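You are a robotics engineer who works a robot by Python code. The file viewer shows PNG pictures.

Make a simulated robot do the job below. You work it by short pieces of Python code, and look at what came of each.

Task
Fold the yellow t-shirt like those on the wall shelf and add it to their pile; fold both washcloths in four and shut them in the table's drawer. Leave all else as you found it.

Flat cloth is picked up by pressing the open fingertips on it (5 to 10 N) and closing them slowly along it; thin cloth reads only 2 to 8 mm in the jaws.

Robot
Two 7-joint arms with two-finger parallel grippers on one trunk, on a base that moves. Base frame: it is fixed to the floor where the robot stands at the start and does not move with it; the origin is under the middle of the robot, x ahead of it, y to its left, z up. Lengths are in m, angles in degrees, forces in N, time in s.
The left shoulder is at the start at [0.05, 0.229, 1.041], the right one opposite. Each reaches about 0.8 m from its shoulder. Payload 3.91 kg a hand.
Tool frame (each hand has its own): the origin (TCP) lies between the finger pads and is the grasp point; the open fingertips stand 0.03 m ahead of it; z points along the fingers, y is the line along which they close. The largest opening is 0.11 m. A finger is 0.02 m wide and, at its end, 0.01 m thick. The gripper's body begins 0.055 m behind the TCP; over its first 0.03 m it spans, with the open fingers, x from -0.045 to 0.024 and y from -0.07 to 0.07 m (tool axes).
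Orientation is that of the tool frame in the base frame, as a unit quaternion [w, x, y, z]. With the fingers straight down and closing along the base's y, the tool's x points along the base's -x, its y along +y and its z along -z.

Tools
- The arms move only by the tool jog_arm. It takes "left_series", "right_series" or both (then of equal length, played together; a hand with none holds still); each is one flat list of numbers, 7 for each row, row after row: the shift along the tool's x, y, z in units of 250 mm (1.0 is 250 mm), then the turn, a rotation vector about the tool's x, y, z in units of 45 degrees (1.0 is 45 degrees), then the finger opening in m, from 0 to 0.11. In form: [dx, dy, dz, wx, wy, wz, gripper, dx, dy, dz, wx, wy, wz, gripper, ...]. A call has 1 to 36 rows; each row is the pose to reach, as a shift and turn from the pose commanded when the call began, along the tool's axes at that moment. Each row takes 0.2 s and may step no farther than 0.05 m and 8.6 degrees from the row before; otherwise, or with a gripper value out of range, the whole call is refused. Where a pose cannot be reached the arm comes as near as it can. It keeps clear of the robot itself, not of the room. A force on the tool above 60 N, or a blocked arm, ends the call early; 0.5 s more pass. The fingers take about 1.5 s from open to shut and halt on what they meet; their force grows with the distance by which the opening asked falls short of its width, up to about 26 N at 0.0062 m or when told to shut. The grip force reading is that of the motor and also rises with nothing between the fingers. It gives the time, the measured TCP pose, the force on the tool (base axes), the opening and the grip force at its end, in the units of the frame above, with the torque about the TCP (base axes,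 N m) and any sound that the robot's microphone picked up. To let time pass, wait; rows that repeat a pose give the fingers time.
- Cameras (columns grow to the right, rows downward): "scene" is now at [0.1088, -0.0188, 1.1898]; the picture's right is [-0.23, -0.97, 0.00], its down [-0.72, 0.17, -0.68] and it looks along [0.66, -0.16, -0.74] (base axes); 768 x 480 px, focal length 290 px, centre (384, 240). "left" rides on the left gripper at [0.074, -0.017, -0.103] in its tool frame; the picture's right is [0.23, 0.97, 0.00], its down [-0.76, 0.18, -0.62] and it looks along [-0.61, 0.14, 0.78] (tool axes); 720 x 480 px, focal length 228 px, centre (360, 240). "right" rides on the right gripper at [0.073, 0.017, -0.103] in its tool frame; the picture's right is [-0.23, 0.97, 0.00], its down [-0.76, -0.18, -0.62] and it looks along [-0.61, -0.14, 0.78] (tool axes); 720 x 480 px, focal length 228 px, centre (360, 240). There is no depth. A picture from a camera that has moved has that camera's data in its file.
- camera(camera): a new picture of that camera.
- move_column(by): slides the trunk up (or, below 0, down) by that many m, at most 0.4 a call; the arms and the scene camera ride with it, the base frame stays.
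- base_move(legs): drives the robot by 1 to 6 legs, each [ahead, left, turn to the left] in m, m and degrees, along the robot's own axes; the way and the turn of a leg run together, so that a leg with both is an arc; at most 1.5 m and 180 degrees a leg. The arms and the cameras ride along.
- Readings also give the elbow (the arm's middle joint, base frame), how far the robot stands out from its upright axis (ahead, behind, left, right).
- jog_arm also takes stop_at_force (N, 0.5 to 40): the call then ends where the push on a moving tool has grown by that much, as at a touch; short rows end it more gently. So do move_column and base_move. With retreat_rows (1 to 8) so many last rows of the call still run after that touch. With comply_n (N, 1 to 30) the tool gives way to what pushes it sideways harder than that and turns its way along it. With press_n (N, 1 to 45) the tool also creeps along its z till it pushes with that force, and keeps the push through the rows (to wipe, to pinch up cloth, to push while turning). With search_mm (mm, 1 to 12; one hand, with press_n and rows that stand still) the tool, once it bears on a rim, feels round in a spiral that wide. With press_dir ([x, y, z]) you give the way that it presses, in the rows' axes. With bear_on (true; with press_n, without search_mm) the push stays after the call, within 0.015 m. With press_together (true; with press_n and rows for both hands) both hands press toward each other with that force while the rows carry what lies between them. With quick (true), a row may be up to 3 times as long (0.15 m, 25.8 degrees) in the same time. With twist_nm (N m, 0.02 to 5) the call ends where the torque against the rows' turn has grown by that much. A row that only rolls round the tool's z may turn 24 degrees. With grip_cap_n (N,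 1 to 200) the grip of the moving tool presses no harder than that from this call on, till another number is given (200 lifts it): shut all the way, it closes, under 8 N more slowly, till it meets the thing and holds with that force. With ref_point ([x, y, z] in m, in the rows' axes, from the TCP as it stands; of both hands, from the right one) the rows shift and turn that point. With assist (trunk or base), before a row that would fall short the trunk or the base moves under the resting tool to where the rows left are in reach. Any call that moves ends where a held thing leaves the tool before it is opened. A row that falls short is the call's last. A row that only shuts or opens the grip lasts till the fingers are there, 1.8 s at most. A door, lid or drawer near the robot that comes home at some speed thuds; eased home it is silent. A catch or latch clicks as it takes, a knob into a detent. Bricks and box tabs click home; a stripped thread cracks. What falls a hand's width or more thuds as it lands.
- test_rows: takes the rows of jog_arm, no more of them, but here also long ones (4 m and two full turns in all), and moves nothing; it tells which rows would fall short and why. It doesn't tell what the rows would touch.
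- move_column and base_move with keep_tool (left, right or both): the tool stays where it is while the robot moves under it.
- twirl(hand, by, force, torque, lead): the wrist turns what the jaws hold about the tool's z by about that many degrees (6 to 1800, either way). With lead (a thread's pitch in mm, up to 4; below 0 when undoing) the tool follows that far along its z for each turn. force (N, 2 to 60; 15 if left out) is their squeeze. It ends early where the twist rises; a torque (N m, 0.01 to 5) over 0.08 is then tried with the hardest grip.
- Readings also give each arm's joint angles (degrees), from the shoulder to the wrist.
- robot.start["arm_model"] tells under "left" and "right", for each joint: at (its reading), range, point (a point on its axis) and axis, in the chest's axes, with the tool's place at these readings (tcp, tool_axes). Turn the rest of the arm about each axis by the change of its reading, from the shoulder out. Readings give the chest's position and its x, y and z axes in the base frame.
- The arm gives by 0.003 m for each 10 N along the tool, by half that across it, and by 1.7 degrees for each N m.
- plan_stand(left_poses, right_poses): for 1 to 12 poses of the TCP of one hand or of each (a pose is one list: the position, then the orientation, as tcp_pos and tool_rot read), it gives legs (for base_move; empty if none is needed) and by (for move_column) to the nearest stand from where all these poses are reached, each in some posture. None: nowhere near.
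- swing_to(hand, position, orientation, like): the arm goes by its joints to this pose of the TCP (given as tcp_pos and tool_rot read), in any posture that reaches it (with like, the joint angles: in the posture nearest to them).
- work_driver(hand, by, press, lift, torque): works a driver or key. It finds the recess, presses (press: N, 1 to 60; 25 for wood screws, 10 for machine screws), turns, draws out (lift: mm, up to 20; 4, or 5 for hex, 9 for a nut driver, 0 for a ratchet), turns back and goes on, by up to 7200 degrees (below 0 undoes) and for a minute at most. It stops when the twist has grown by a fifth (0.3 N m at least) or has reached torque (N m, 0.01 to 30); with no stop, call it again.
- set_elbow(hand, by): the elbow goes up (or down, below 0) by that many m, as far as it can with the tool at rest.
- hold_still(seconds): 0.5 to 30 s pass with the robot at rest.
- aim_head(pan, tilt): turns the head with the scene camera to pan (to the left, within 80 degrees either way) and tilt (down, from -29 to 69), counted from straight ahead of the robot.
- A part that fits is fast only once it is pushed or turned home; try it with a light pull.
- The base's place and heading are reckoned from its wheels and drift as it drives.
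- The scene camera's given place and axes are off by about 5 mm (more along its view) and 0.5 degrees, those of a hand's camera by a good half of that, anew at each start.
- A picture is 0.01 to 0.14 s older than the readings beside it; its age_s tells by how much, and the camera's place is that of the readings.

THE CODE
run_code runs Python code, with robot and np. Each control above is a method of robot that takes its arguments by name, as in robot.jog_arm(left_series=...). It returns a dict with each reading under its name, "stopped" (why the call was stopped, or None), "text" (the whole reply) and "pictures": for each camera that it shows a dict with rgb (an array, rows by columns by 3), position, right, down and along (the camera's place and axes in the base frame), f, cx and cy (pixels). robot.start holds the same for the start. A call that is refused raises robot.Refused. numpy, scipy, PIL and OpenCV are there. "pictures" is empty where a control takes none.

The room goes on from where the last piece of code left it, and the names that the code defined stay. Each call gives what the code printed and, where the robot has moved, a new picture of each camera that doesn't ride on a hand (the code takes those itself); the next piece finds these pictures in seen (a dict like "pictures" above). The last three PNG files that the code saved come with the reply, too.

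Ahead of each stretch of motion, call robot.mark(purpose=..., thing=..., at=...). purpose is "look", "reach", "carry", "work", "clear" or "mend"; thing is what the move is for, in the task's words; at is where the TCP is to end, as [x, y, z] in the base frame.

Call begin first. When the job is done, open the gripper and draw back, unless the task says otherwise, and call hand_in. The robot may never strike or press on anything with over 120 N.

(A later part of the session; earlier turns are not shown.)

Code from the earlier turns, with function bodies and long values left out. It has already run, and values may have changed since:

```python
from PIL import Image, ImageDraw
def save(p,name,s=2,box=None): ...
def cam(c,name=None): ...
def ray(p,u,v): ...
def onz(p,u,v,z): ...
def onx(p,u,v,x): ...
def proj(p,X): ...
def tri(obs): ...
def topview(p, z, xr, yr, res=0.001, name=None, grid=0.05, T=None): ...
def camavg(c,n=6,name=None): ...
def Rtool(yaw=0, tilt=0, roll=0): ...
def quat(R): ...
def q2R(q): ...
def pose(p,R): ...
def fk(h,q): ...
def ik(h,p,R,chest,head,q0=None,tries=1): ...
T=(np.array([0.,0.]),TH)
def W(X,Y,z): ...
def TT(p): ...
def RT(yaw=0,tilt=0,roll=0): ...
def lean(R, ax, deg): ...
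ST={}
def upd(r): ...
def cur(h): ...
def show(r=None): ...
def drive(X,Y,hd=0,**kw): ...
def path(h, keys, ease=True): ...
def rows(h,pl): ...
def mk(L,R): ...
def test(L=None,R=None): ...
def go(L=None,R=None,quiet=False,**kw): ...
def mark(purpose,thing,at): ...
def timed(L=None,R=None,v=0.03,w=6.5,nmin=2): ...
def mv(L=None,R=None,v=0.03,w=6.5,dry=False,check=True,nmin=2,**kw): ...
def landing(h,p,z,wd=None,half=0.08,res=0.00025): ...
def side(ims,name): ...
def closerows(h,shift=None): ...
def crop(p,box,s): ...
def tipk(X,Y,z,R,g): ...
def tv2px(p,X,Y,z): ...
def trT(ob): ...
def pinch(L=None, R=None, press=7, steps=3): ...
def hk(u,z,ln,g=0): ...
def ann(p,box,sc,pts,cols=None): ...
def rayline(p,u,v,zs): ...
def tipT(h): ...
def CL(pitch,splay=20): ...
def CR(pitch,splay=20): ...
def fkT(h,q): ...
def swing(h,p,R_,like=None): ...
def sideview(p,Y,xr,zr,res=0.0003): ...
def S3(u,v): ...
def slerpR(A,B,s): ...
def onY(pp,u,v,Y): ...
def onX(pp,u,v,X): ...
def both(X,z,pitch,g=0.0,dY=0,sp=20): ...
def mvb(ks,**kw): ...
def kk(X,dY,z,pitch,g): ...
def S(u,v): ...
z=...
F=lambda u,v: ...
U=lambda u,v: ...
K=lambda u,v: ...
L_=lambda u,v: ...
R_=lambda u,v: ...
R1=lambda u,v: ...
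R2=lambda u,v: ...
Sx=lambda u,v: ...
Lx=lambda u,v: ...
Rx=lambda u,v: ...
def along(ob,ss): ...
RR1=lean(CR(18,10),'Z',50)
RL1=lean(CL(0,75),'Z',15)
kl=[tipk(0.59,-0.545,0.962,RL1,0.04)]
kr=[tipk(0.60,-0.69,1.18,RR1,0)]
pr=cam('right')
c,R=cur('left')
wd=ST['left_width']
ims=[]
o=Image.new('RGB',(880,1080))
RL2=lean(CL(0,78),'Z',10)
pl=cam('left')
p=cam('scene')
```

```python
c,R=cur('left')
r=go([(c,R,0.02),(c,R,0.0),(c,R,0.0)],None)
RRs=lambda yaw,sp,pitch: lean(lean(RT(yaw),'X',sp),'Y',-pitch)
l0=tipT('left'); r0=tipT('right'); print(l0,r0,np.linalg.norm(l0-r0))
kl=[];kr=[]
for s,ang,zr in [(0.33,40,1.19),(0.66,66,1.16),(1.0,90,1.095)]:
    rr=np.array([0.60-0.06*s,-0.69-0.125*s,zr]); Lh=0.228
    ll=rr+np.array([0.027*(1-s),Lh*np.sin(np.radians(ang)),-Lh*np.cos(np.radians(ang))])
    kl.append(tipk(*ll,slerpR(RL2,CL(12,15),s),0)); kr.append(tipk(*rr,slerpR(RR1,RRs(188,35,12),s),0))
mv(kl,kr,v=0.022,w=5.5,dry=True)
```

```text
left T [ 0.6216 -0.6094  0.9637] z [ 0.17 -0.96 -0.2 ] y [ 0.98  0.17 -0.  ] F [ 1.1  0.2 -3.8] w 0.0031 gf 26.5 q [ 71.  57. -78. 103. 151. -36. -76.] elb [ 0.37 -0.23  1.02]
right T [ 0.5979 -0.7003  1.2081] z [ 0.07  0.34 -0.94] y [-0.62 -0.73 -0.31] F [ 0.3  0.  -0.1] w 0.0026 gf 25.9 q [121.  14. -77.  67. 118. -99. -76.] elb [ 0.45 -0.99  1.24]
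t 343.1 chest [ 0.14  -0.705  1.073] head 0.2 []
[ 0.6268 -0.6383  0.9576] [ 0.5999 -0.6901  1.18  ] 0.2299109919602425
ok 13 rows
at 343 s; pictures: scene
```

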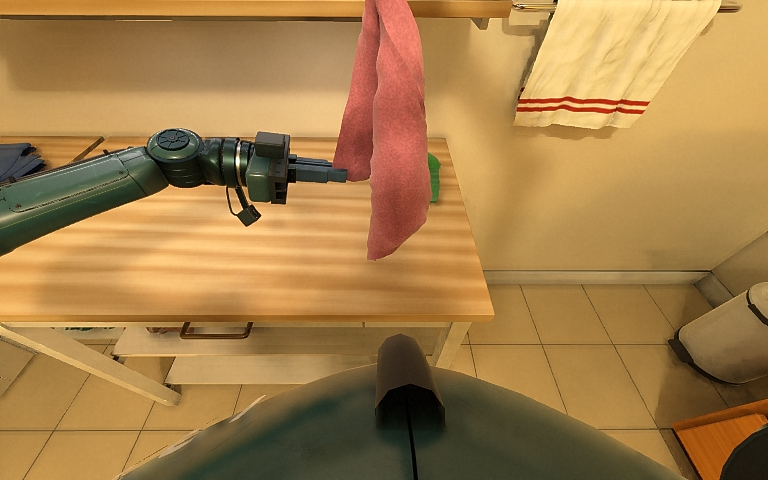

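```python
mark('work','pink washcloth',kl[-1][0])
r=mv(kl,kr,v=0.02,w=5.0)
r=upd(robot.aim_head(pan=0,tilt=40))
p=cam('scene'); pl=cam('left'); pr=cam('right')
save(p,'s',2); save(pl,'l',1.5); save(pr,'r',1.5)
```

```text
left T [ 0.534  -0.5804  1.1237] z [ 0.2  -0.25 -0.95] y [0.98 0.   0.21] F [-0.1 -5.2 -2.4] w 0.0029 gf 25.9 q [122.  45. -84. 109. 116. -90. -22.] elb [ 0.39 -0.27  1.2 ]
right T [ 0.5344 -0.831   1.1189] z [ 0.17  0.58 -0.8 ] y [ 0.26 -0.81 -0.53] F [0.4 5.3 0.9] w 0.0029 gf 26.0 q [ 100.   53.  -62.  113.  115.  -83. -124.] elb [ 0.39 -1.17  1.12]
t 346.6 chest [ 0.14  -0.705  1.073] head 0.2 []
at 348 s; pictures: scene, s.png, l.png, r.png
```

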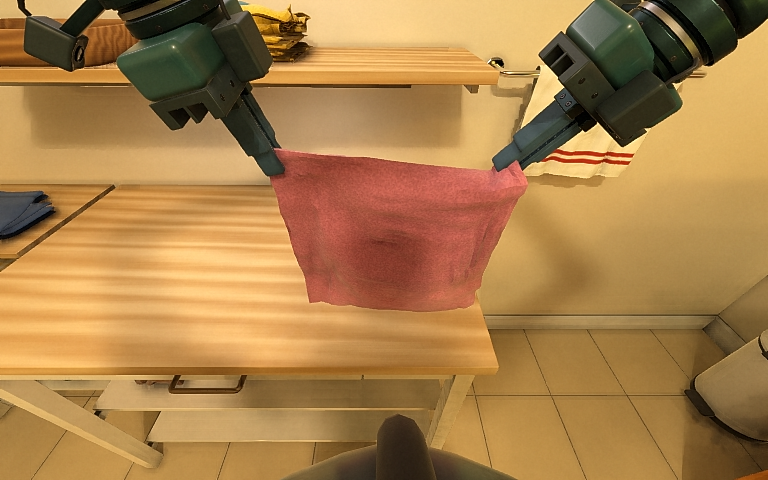

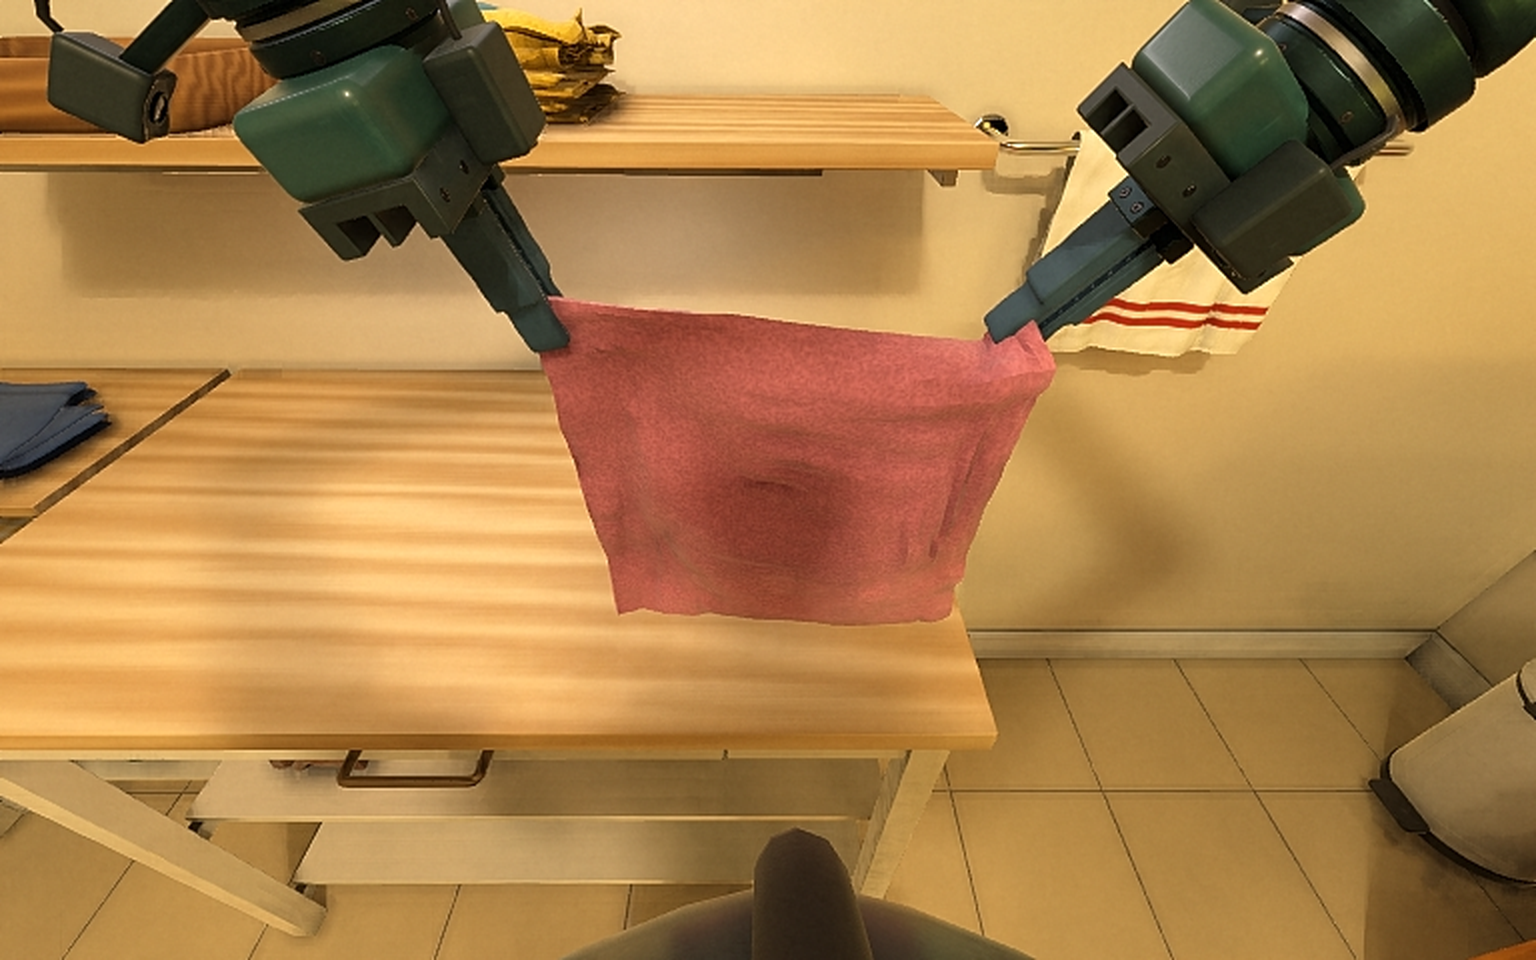

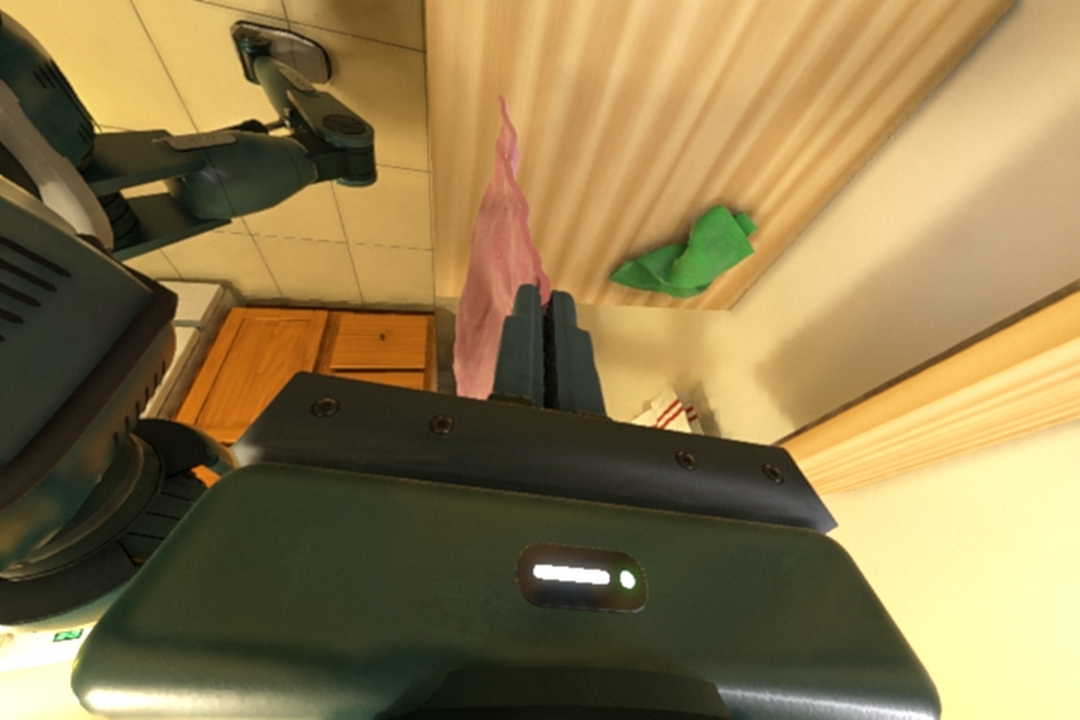

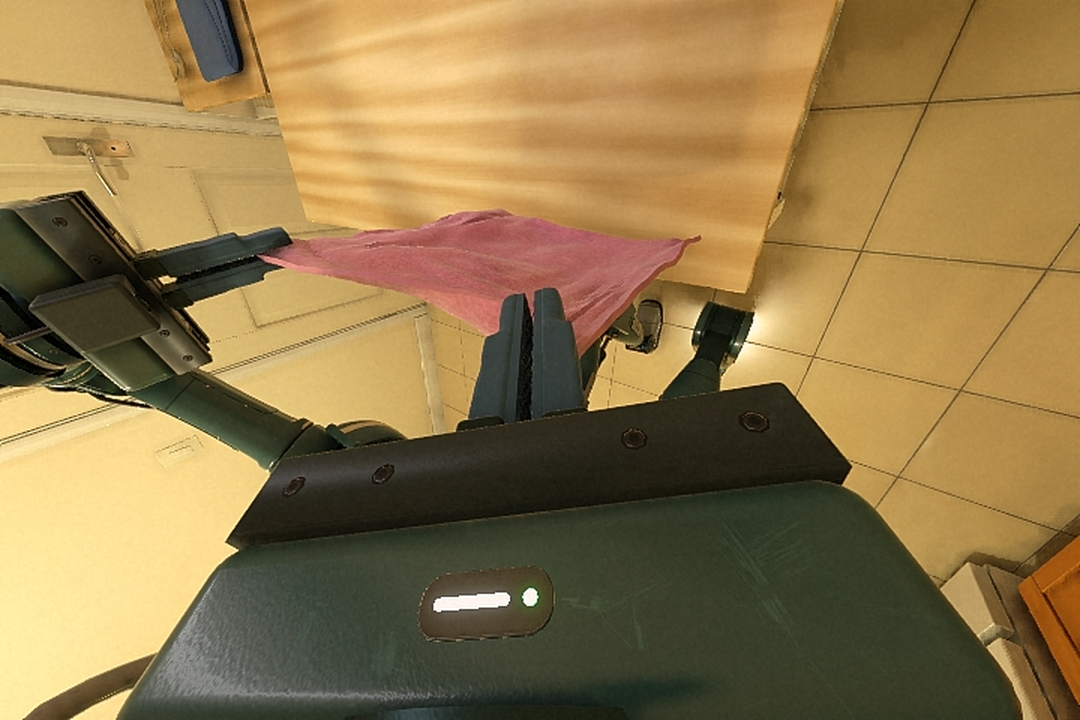

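```python
SC=lambda u,v,k=2:(p,u/k-4.5,v/k+1.5)
print('BL',trT([SC(619,613),(pl,502/1.5,96/1.5)]))
print('BR',trT([SC(951,618),(pr,700/1.5,238/1.5)]))
print('TL',np.round(onX(*SC(552,296),0.535),3),'TR',np.round(onX(*SC(1036,322),0.525),3),np.round(onX(*SC(1054,375),0.51),3))
print(tipT('left'),tipT('right'))
print('mid bottom',np.round(onX(*SC(830,624),0.53),3))
save(p,'a',8,(470,130,560,210))
```

```text
BL (array([ 0.5402, -0.5821,  0.8584]), [array([ 2. , -1.9]), array([-2.1, -3.6])])
BR (array([ 0.5392, -0.8332,  0.8566]), [array([-5.2, -2.8]), array([4.9, 4.2])])
TL [ 0.535 -0.592  1.117] TR [ 0.525 -0.832  1.108] [ 0.51  -0.841  1.087]
[ 0.54   -0.5881  1.0953] [ 0.5396 -0.8138  1.0949]
mid bottom [ 0.53  -0.745  0.854]
at 348 s; pictures: a.png
```

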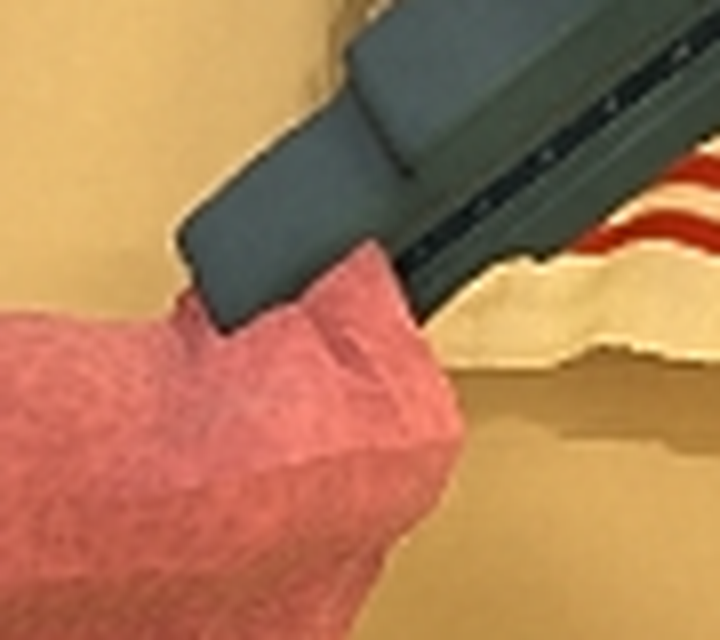

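```python
mark('carry','pink washcloth',W(0.50,-0.28,0.92))
r=drive(0.05,-0.285,0); show(r)
l0=tipT('left'); r0=tipT('right'); Yc=(l0[1]+r0[1])/2; print(l0,r0)
ZT=0.778
def wk(X,H,pitch,dXr=0,g=0,half=0.111): return tipk(X,Yc+half,ZT+H,CL(pitch,15),g),tipk(X+dXr,Yc-half,ZT+H,RRs(188,35,pitch),g)
def mvw(ks,**kw):
    a=[wk(*k) for k in ks]; return mv([x[0] for x in a],[x[1] for x in a],**kw)
mvw([(0.54,0.305,12),(0.625,0.275,10),(0.64,0.25,10),(0.61,0.224,10),(0.555,0.17,10),(0.505,0.12,6),(0.575,0.068,-6),(0.617,0.014,-15,0.012),(0.66,0.03,-10,0.012)],dry=True)
```

```text
left T [ 0.4494 -0.1652  1.1236] z [ 0.2  -0.26 -0.95] y [ 0.98 -0.    0.21] F [-0.6 -5.3 -2.1] w 0.0029 gf 26.1 q [122.  45. -84. 109. 116. -90. -22.] elb [0.3  0.14 1.2 ]
right T [ 0.4485 -0.4159  1.119 ] z [ 0.17  0.57 -0.8 ] y [ 0.25 -0.81 -0.53] F [0.4 5.3 1. ] w 0.0029 gf 26.4 q [ 100.   53.  -62.  113.  115.  -83. -124.] elb [ 0.3  -0.76  1.12]
t 352.7 chest [ 0.055 -0.288  1.073] head -0.1 []
[ 0.4554 -0.1729  1.0952] [ 0.4537 -0.3987  1.095 ]
NOT RUN: right hand would fall short: row 26 (row 26: joint 7 at its end (1 is at the shoulder); short by 0.007 m and 1.0 degrees; another posture of the arm reaches the last pose; with assist the robot looks for a place from which the rows are in reach)
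at 353 s; pictures: scene
```

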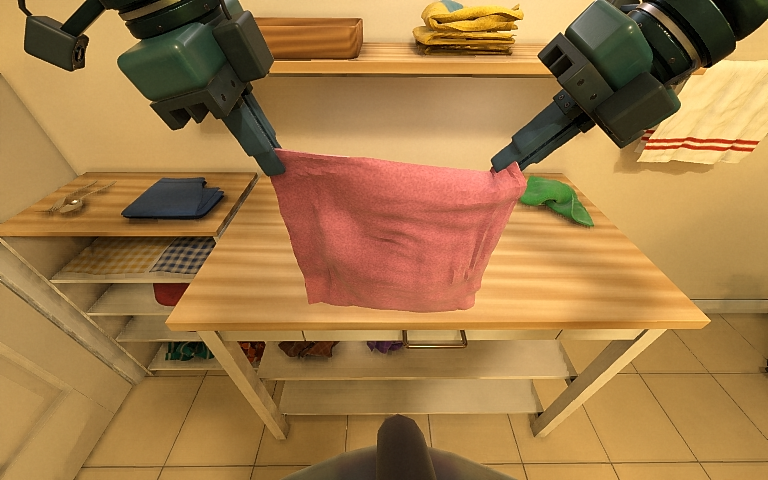

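```python
def wk(X,H,pitch,dXr=0,g=0,half=0.111): return tipk(X,Yc+half,ZT+H,CL(pitch,15),g),tipk(X+dXr,Yc-half,ZT+H,RRs(180,35,8),g)
mvw([(0.54,0.305,12),(0.625,0.275,10),(0.64,0.25,10),(0.61,0.224,10),(0.555,0.17,10),(0.505,0.12,6),(0.575,0.068,-6),(0.617,0.014,-15,0.012),(0.66,0.03,-10,0.012)],dry=True)
mark('work','pink washcloth',W(0.617,Yc,0.82))
r=mvw([(0.50,0.31,12),(0.59,0.29,10),(0.635,0.262,10),(0.632,0.243,10),(0.608,0.222,10),(0.555,0.17,10),(0.507,0.122,6)],v=[0.016,0.022,0.014,0.008,0.012,0.015,0.014],nmin=2)
p=cam('scene'); pl=cam('left'); pr=cam('right')
save(p,'s',3,(230,130,560,360)); save(pl,'l',1.5); save(pr,'r',1.5)
```

```text
ok 26 rows
left T [ 0.5038 -0.1681  0.9284] z [ 0.1  -0.26 -0.96] y [0.99 0.   0.11] F [-0.  -1.5 -1.6] w 0.0029 gf 25.8 q [101.  45. -97. 109.  99. -72. -27.] elb [0.34 0.14 1.12]
right T [ 0.5031 -0.4141  0.9247] z [ 0.11  0.57 -0.81] y [ 0.09 -0.82 -0.57] F [0.3 1.6 0.4] w 0.0026 gf 26.0 q [  77.   54.  -73.  111.  100.  -66. -129.] elb [ 0.3  -0.76  1.04]
t 359.7 chest [ 0.055 -0.289  1.074] head -0.1 []
at 360 s; pictures: scene, s.png, l.png, r.png
```

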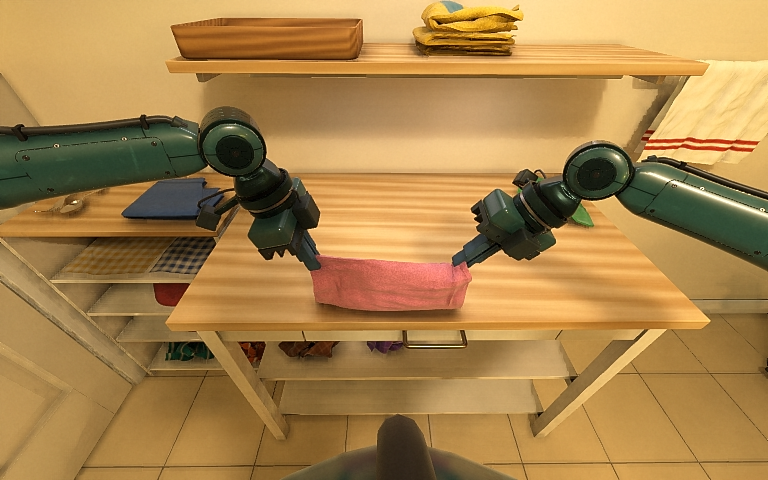

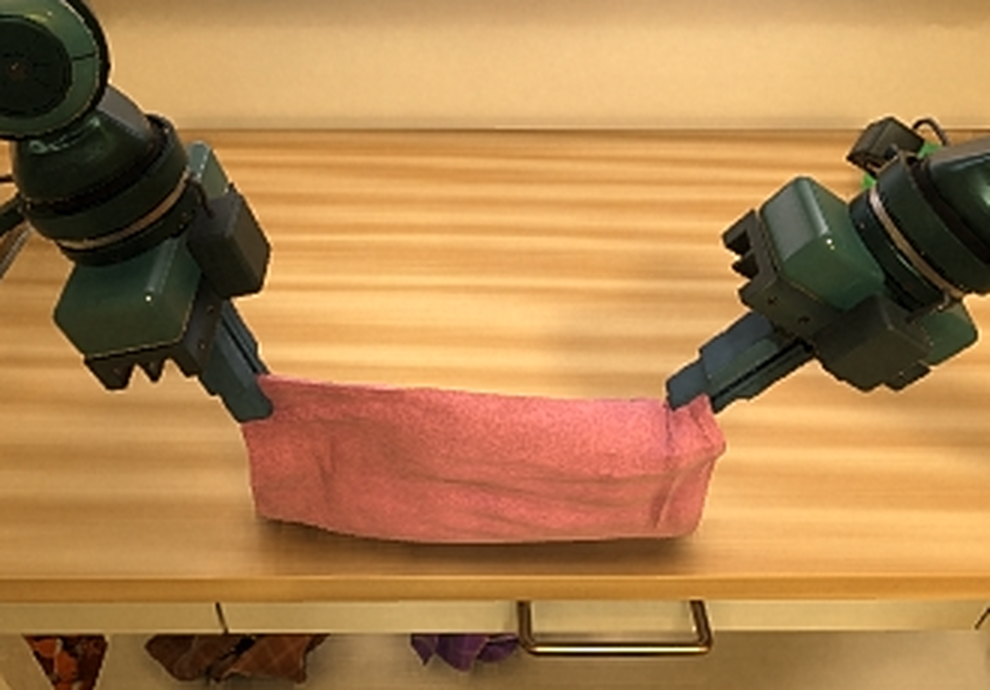

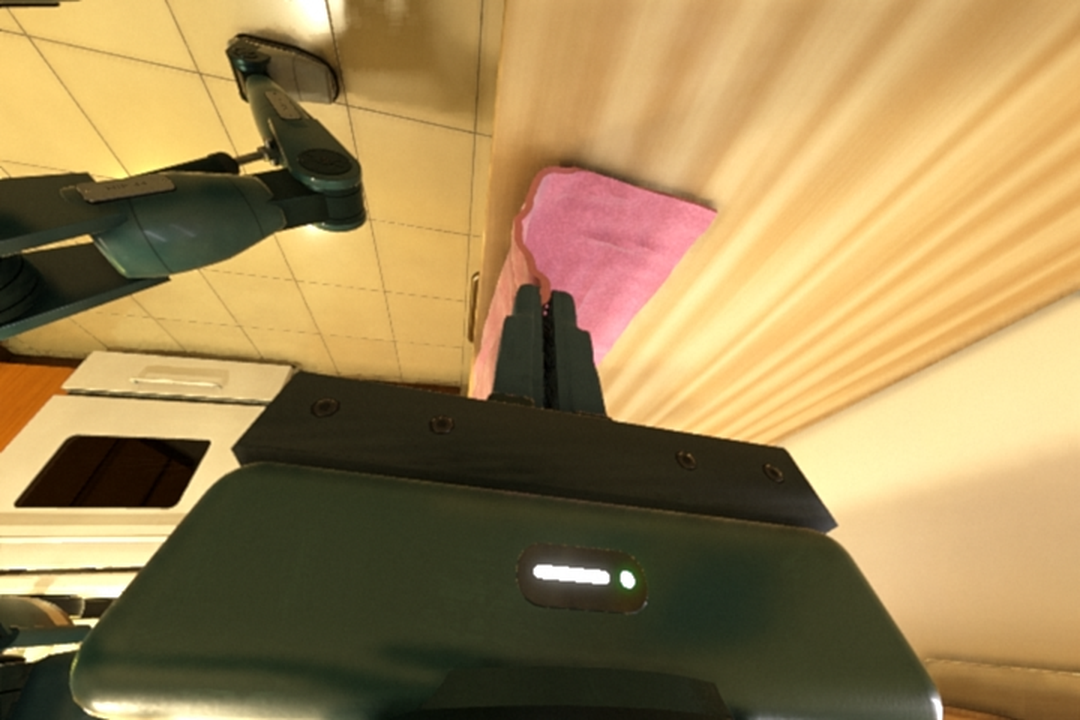

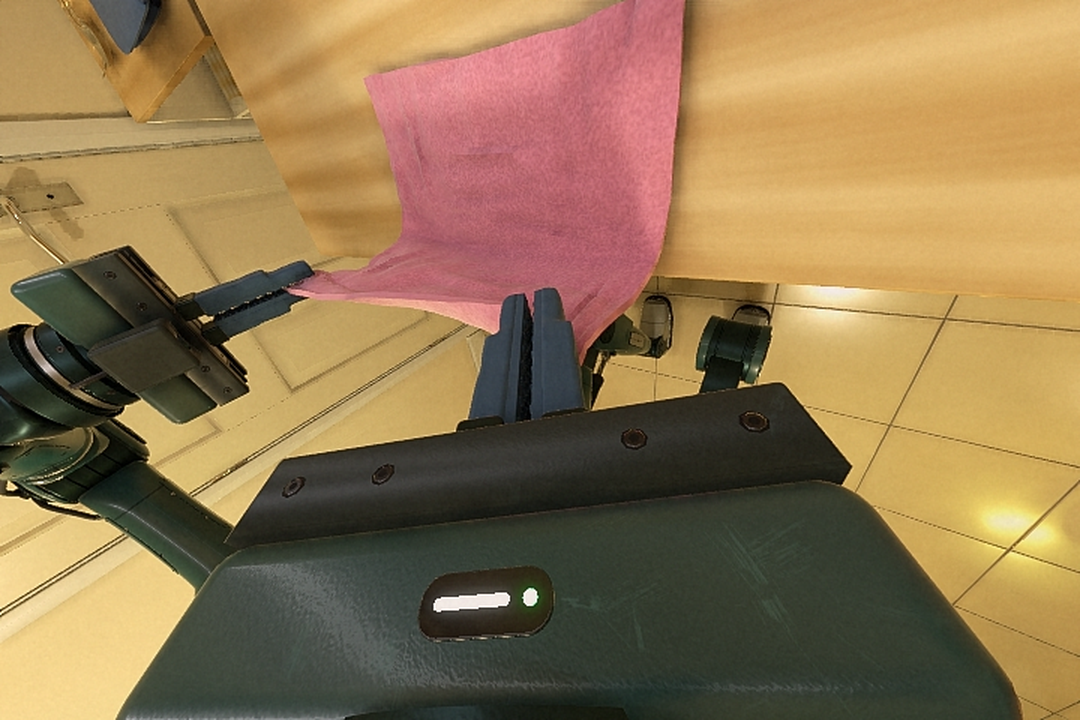

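```python
print('far-left corner',np.round(TT(onz(pl,717/1.5,211/1.5,0.782)),4),np.round(TT(onz(pr,364/1.5,78/1.5,0.782)),4))
print('far edge L cam',np.round(TT(onz(pl,600/1.5,362/1.5,0.782)),4))
print('far edge R cam',[np.round(TT(onz(pr,u/1.5,v/1.5,0.782)),4) for u,v in [(450,60),(560,27),(622,0)]])
print('right edge',[np.round(TT(onz(pr,u/1.5,v/1.5,0.782)),4) for u,v in [(685,2),(676,130)]])
print('left edge',[np.round(TT(onz(pl,u/1.5,v/1.5,0.782)),4) for u,v in [(650,190),(580,170)]])
print('table edge',[np.round(TT(onz(pl,u/1.5,v/1.5,0.778)),4) for u,v in [(505,20),(488,230)]],[np.round(TT(onz(pr,u/1.5,v/1.5,0.778)),4) for u,v in [(700,277),(1000,296)]])
print(tipT('left'),tipT('right'))
```

```text
far-left corner [ 0.6427 -0.1738  0.782 ] [ 0.6388 -0.1388  0.782 ]
far edge L cam [ 0.6279 -0.3678  0.782 ]
far edge R cam [array([ 0.6273, -0.2508,  0.782 ]), array([ 0.6219, -0.3451,  0.782 ]), array([ 0.6228, -0.3831,  0.782 ])]
right edge [array([ 0.6136, -0.4147,  0.782 ]), array([ 0.5633, -0.414 ,  0.782 ])]
left edge [array([ 0.5873, -0.1695,  0.782 ]), array([ 0.5366, -0.1666,  0.782 ])]
table edge [array([ 0.4803, -0.1093,  0.778 ]), array([ 0.4839, -0.2235,  0.778 ])] [array([ 0.4803, -0.4337,  0.778 ]), array([ 0.4821, -0.5586,  0.778 ])]
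[ 0.5069 -0.176   0.8996] [ 0.5065 -0.3969  0.9004]
at 360 s; pictures: none, as the robot has not moved
```

```python
def wk2(Xl,Xr,Hl,Hr,pitch,g=0,half=0.1105): return tipk(Xl,Yc+half,ZT+Hl,CL(pitch,15),g),tipk(Xr,Yc-half,ZT+Hr,RRs(180,35,8),g)
a=[wk2(0.538,0.538,0.103,0.103,0),wk2(0.582,0.584,0.069,0.07,-7),wk2(0.612,0.618,0.034,0.037,-13),wk2(0.623,0.630,0.016,0.019,-15)]
r=mv([x[0] for x in a],[x[1] for x in a],v=[0.013,0.015,0.013,0.008])
p=camavg('scene',3); pl=cam('left'); pr=cam('right')
save(p,'s',4,(280,190,520,340)); save(pl,'l',1.5); save(pr,'r',1.5)
```

```text
left T [ 0.6306 -0.168   0.8227] z [-0.25 -0.25 -0.93] y [ 0.97 -0.   -0.26] F [-0.1 -2.3 -0.8] w 0.0029 gf 26.3 q [ 85.  16. -98.  44. 114. -87. -62.] elb [0.41 0.   1.05]
right T [ 0.6268 -0.4138  0.8207] z [ 0.11  0.57 -0.81] y [ 0.08 -0.82 -0.57] F [0.1 1.2 0.5] w 0.0026 gf 25.8 q [  70.   36.  -76.   74.  101.  -63. -153.] elb [ 0.35 -0.68  0.99]
t 363.3 chest [ 0.055 -0.289  1.074] head -0.1 []
at 363 s; pictures: scene, s.png, l.png, r.png
```

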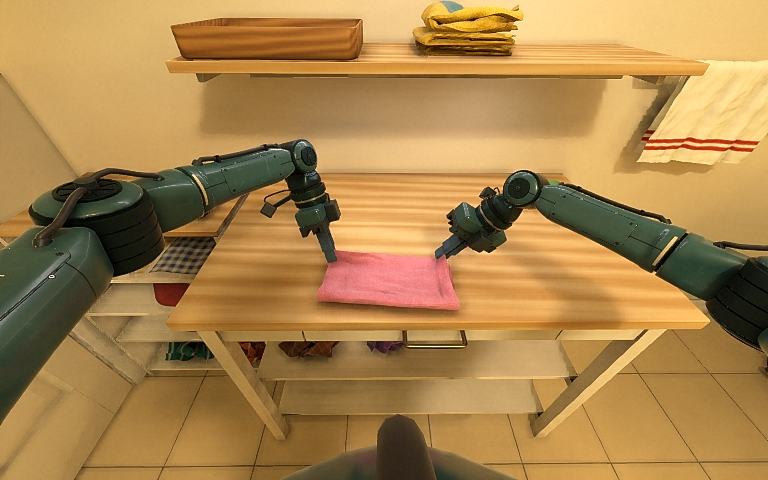

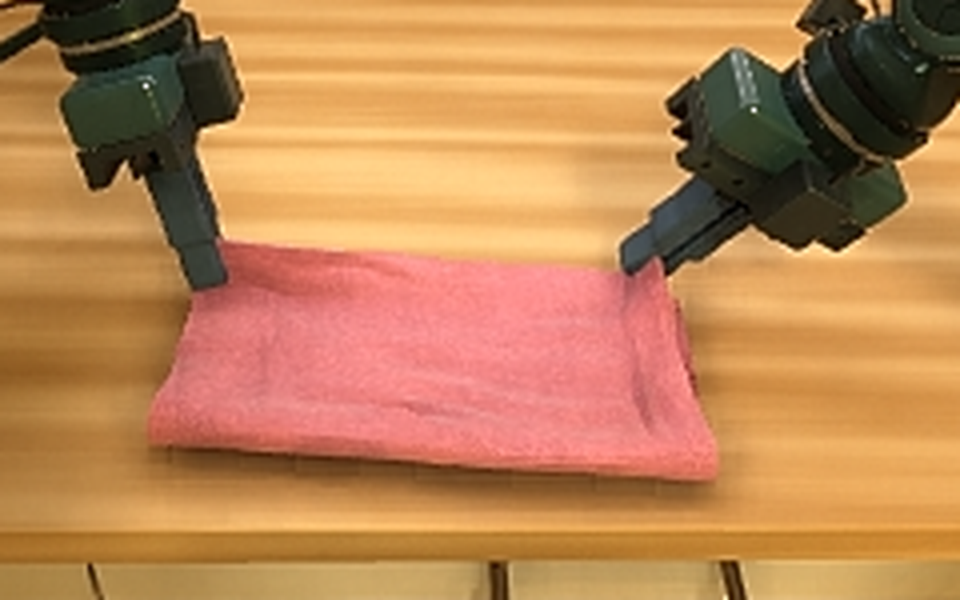

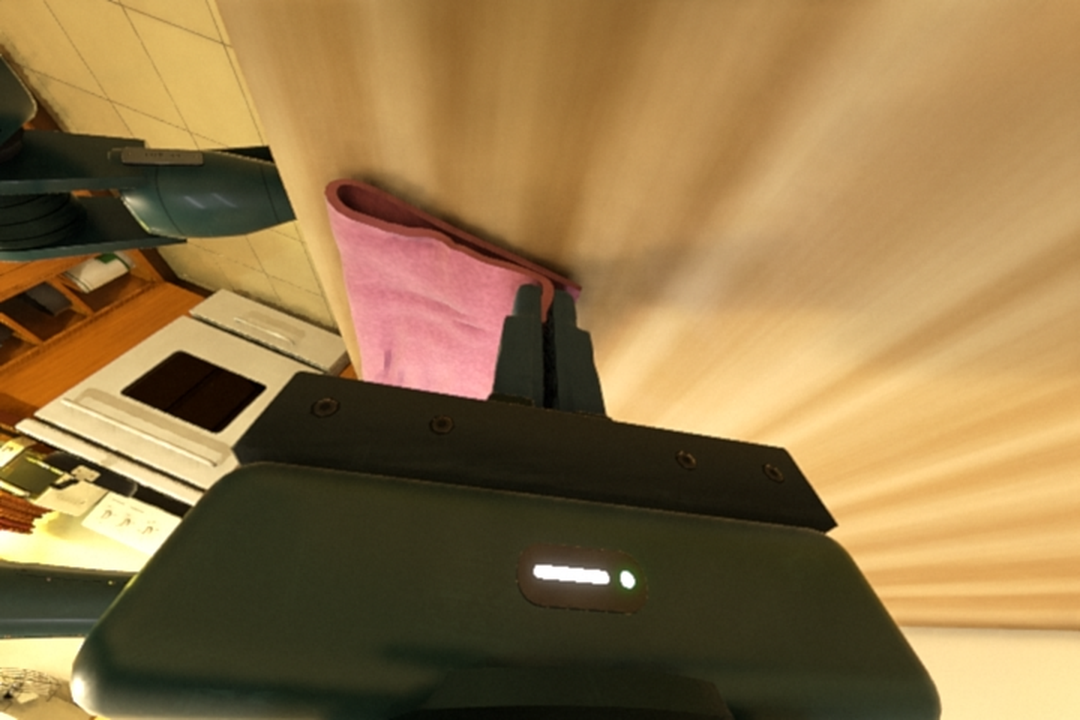

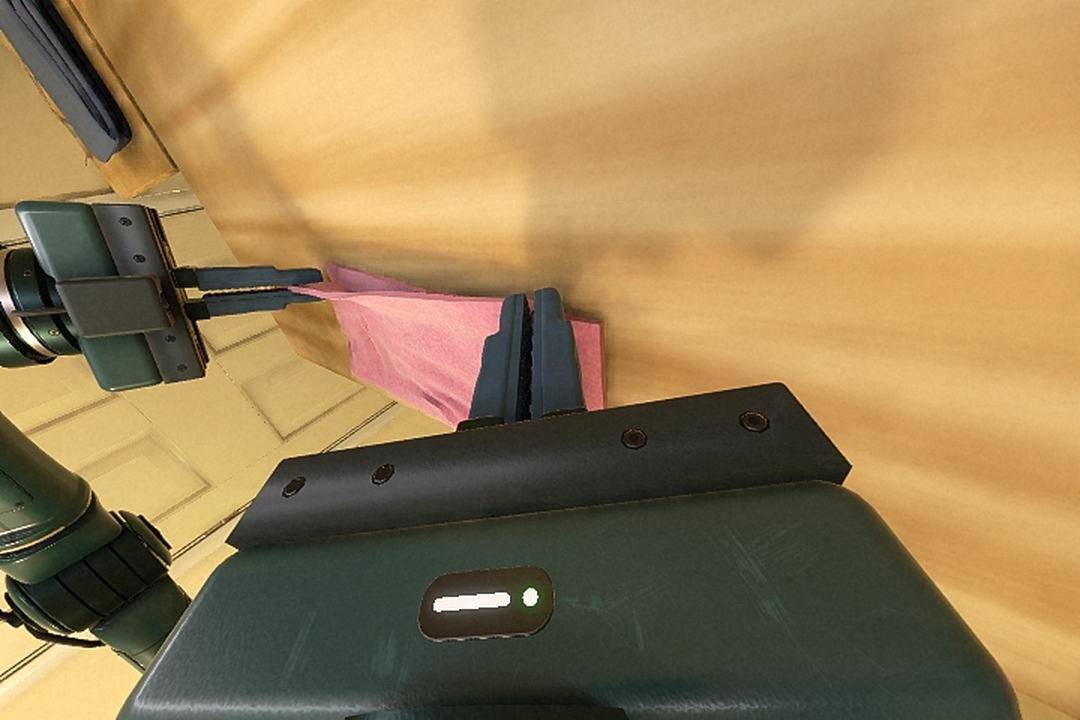

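```python
print(np.round(TT(onz(pl,582/1.5,290/1.5,0.782)),4),np.round(TT(onz(pr,604/1.5,322/1.5,0.782)),4))
mark('clear','pink washcloth',W(0.64,Yc,0.87))
a=[wk2(0.617,0.626,0.015,0.019,-15,0.0,0.1095),wk2(0.617,0.626,0.015,0.021,-15,0.014,0.1095),wk2(0.617,0.626,0.016,0.022,-15,0.018,0.1095),wk2(0.627,0.634,0.017,0.023,-12,0.018,0.110),
   wk2(0.638,0.643,0.018,0.024,-9,0.018,0.111),wk2(0.648,0.652,0.022,0.028,-5,0.018,0.112),wk2(0.655,0.657,0.035,0.04,0,0.02,0.114),wk2(0.655,0.657,0.055,0.06,4,0.03,0.117)]
r=go([x[0] for x in a],[x[1] for x in a])
p=camavg('scene',3); pl=cam('left'); pr=cam('right')
save(p,'s',4,(280,190,520,340)); save(pl,'l',1.5); topview(p,0.786,(0.44,0.70),(-0.46,-0.12),0.0004,'tv',0.02,T)
```

```text
[ 0.6373 -0.1676  0.782 ] [ 0.6197 -0.4207  0.782 ]
left T [ 0.6532 -0.16    0.8621] z [ 0.07 -0.26 -0.96] y [ 1.   -0.    0.07] F [ 0.   0.5 -0.8] w 0.03 gf 0.0 q [ 92.  26. -99.  64. 105. -71. -55.] elb [0.39 0.06 1.08]
right T [ 0.6532 -0.4201  0.8621] z [ 0.11  0.57 -0.81] y [ 0.08 -0.82 -0.57] F [ 0.2 -0.   0.2] w 0.0298 gf 0.1 q [  76.   33.  -75.   67.  104.  -68. -156.] elb [ 0.37 -0.67  1.01]
t 365.4 chest [ 0.055 -0.289  1.073] head -0.1 []
at 365 s; pictures: scene, s.png, l.png, tv.png
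```

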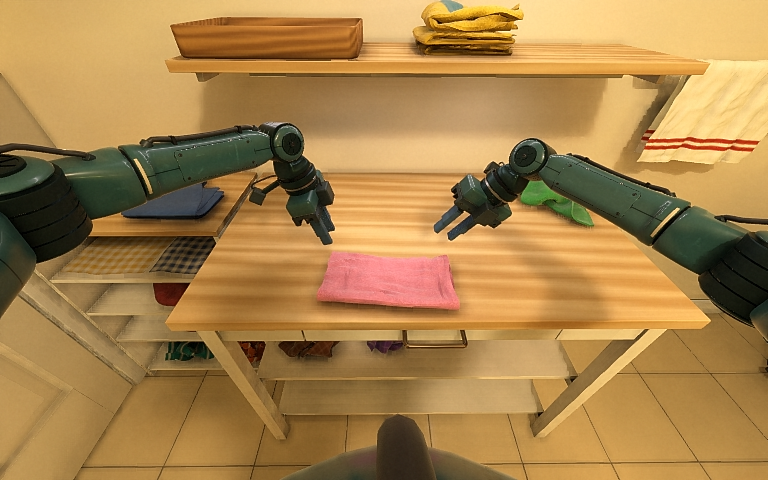

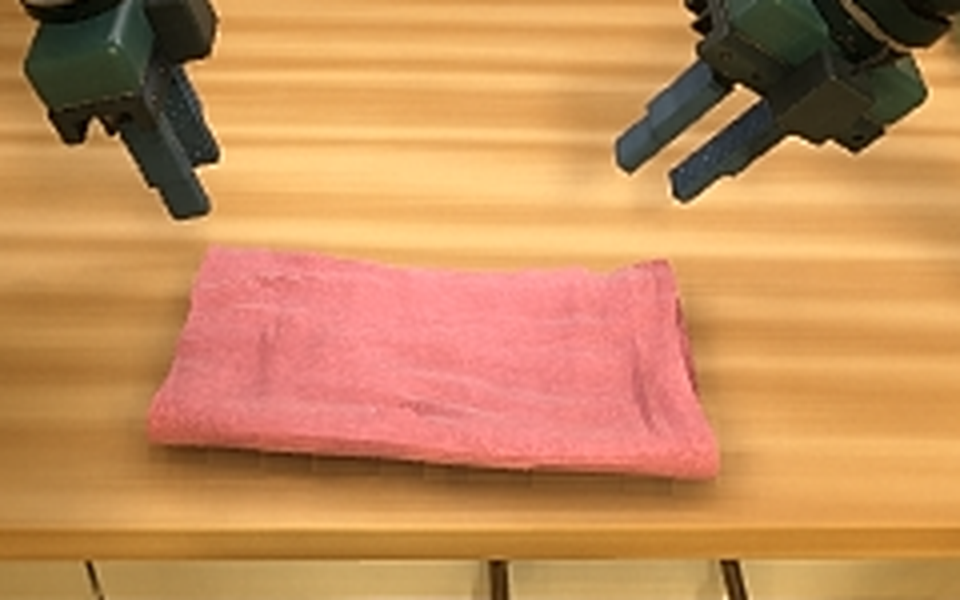

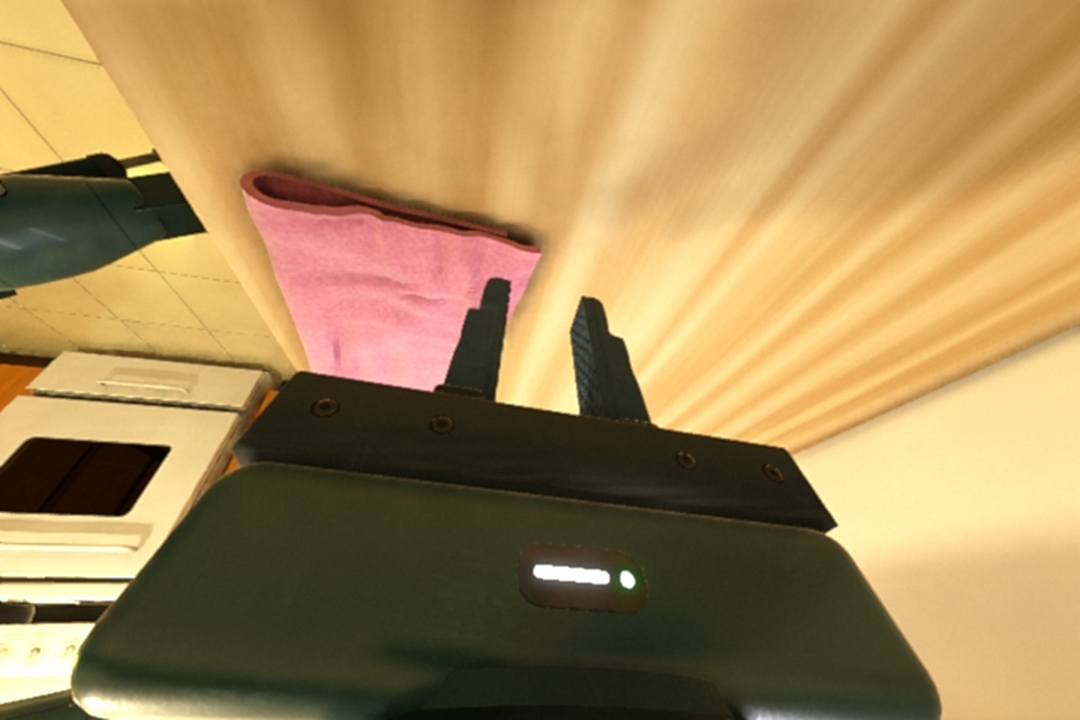

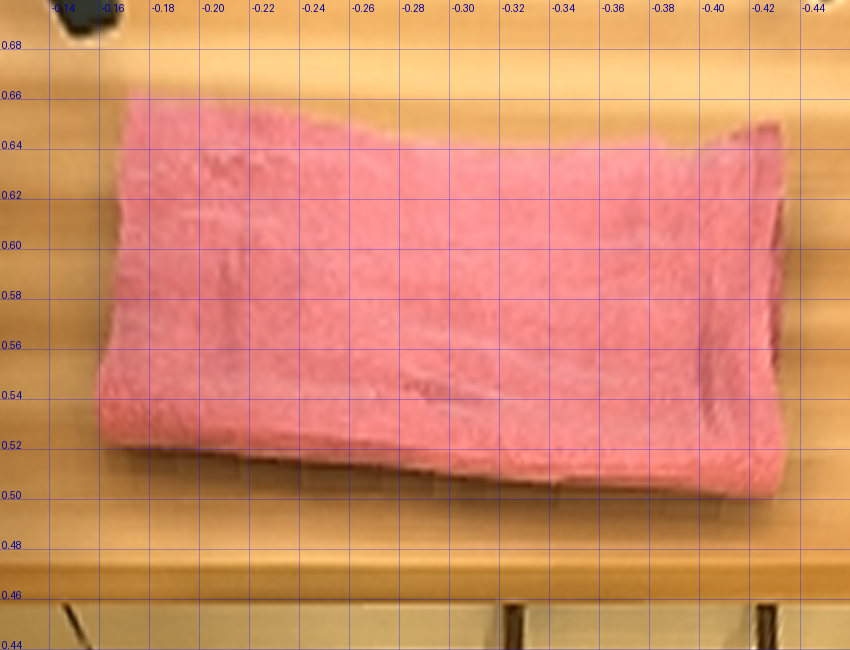

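```python
kl=[(W(0.53,-0.15,0.885),CL(38,18),0.05),(W(0.41,-0.19,0.84),CL(66),0.06),tipk(0.42,-0.222,0.775,CL(80),0.06)]
kr=[(W(0.62,-0.36,0.862),RRs(178,20,4),0.07),(W(0.582,-0.30,0.845),RRs(176,3,0),0.105),(W(0.575,-0.29,0.826),RT(176),0.105)]
mv(kl,kr,v=0.025,dry=True)
mark('reach','pink washcloth',W(0.575,-0.29,0.815))
r=mv(kl,kr,v=0.025)
r=go(None,[(2,W(0.575,-0.29,0.818),RT(176),0.105),(3,None,None,0.105)],press_n=3.5)
z=TT(cur('right')[0])[2]
mark('work','pink washcloth',W(0.578,-0.29,z))
r=go(None,[(15,W(0.578,-0.29,z),RT(90),0.105)],press_n=3.5)
p=camavg('scene',3); pl=cam('left'); pr=cam('right')
save(p,'s',4,(280,190,520,380)); save(pl,'l',1.5); save(pr,'r',1.5)
```

```text
NOT RUN: left hand would fall short: row 10, 11, 12 (row 10: joint 4 at its end (1 is at the shoulder); short by 0.009 m and 1.0 degrees; another posture of the arm reaches the last pose; with assist the robot looks for a place from which the rows are in reach)
NOT RUN: left hand would fall short: row 10, 11, 12 (row 10: joint 4 at its end (1 is at the shoulder); short by 0.009 m and 1.0 degrees; another posture of the arm reaches the last pose; with assist the robot looks for a place from which the rows are in reach)
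Traceback (most recent call last):
  File "code132", line 5, in <module>
    r=mv(kl,kr,v=0.025)
  File "code14", line 23, in mv
    if not dry: raise RuntimeError('reach')
                ^^^^^^^^^^^^^^^^^^^^^^^^^^^
RuntimeError: reach
at 365 s; pictures: scene
```

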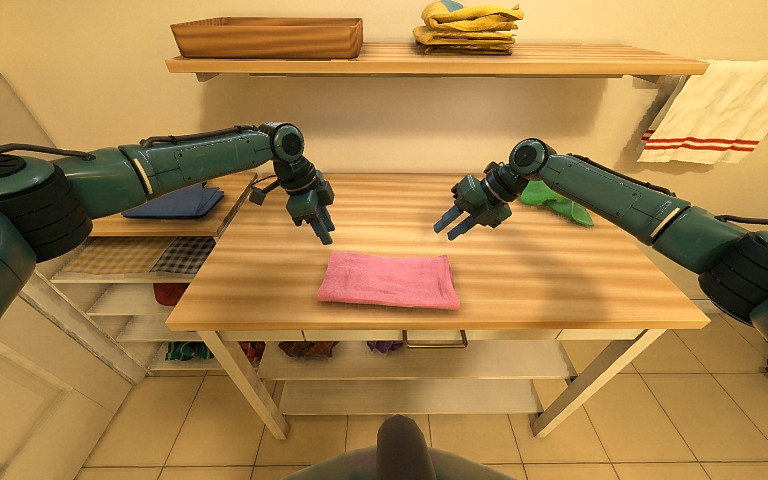

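```python
kl=[(W(0.54,-0.16,0.875),CL(26,18),0.05),(W(0.425,-0.205,0.825),CL(50),0.06),tipk(0.42,-0.226,0.773,CL(80),0.06)]
mark('reach','pink washcloth',W(0.575,-0.29,0.815))
r=mv(kl,kr,v=0.025)
r=go(None,[(2,W(0.575,-0.29,0.818),RT(176),0.105),(3,None,None,0.105)],press_n=3.5)
z=TT(cur('right')[0])[2]
mark('work','pink washcloth',W(0.578,-0.29,z))
r=go(None,[(15,W(0.578,-0.29,z),RT(90),0.105)],press_n=3.5)
p=camavg('scene',3); pl=cam('left'); pr=cam('right')
save(p,'s',4,(280,190,520,380)); save(pl,'l',1.5); save(pr,'r',1.5)
```

```text
left T [ 0.3917 -0.2167  0.7787] z [ 0.93 -0.34 -0.17] y [0.18 0.   0.98] F [ 1.3  2.4 -3. ] w 0.06 gf 0.1 q [  54.   37. -124.  129.  -51.  -88.   21.] elb [0.31 0.11 0.92]
right T [ 0.5755 -0.2905  0.8261] z [ 0.  0. -1.] y [-0.07 -1.   -0.  ] F [ 0.2 -0.   0.2] w 0.1054 gf 0.0 q [  86.    8.  -94.   69.   88.  -84. -115.] elb [ 0.41 -0.54  1.05]
t 369.0 chest [ 0.055 -0.289  1.074] head -0.1 []
left T [ 0.3916 -0.2168  0.7788] z [ 0.93 -0.34 -0.17] y [ 0.18 -0.    0.98] F [ 1.2  2.3 -2.9] w 0.06 gf 0.1 q [  54.   37. -124.  129.  -50.  -88.   21.] elb [0.31 0.11 0.92]
right T [ 0.5751 -0.2899  0.8153] z [ 0. -0. -1.] y [-0.08 -1.    0.  ] F [-0.5 -0.8  3.6] w 0.1051 gf 0.1 q [  84.    8.  -95.   68.   87.  -83. -115.] elb [ 0.41 -0.54  1.04]
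t 370.1 chest [ 0.054 -0.289  1.074] head -0.1 []
left T [ 0.3917 -0.2167  0.7788] z [ 0.93 -0.34 -0.17] y [ 0.18 -0.    0.98] F [ 1.1  2.3 -3.2] w 0.06 gf 0.1 q [  54.   37. -124.  129.  -50.  -88.   21.] elb [0.31 0.11 0.92]
right T [ 0.5777 -0.2897  0.8149] z [ 0.  0. -1.] y [-1. -0. -0.] F [0.1 0.1 3.7] w 0.1051 gf 0.1 q [ 81.   8. -90.  67.  82. -86. -30.] elb [ 0.41 -0.54  1.03]
t 373.5 chest [ 0.054 -0.289  1.074] head -0.1 []
at 373 s; pictures: scene, s.png, l.png, r.png
```

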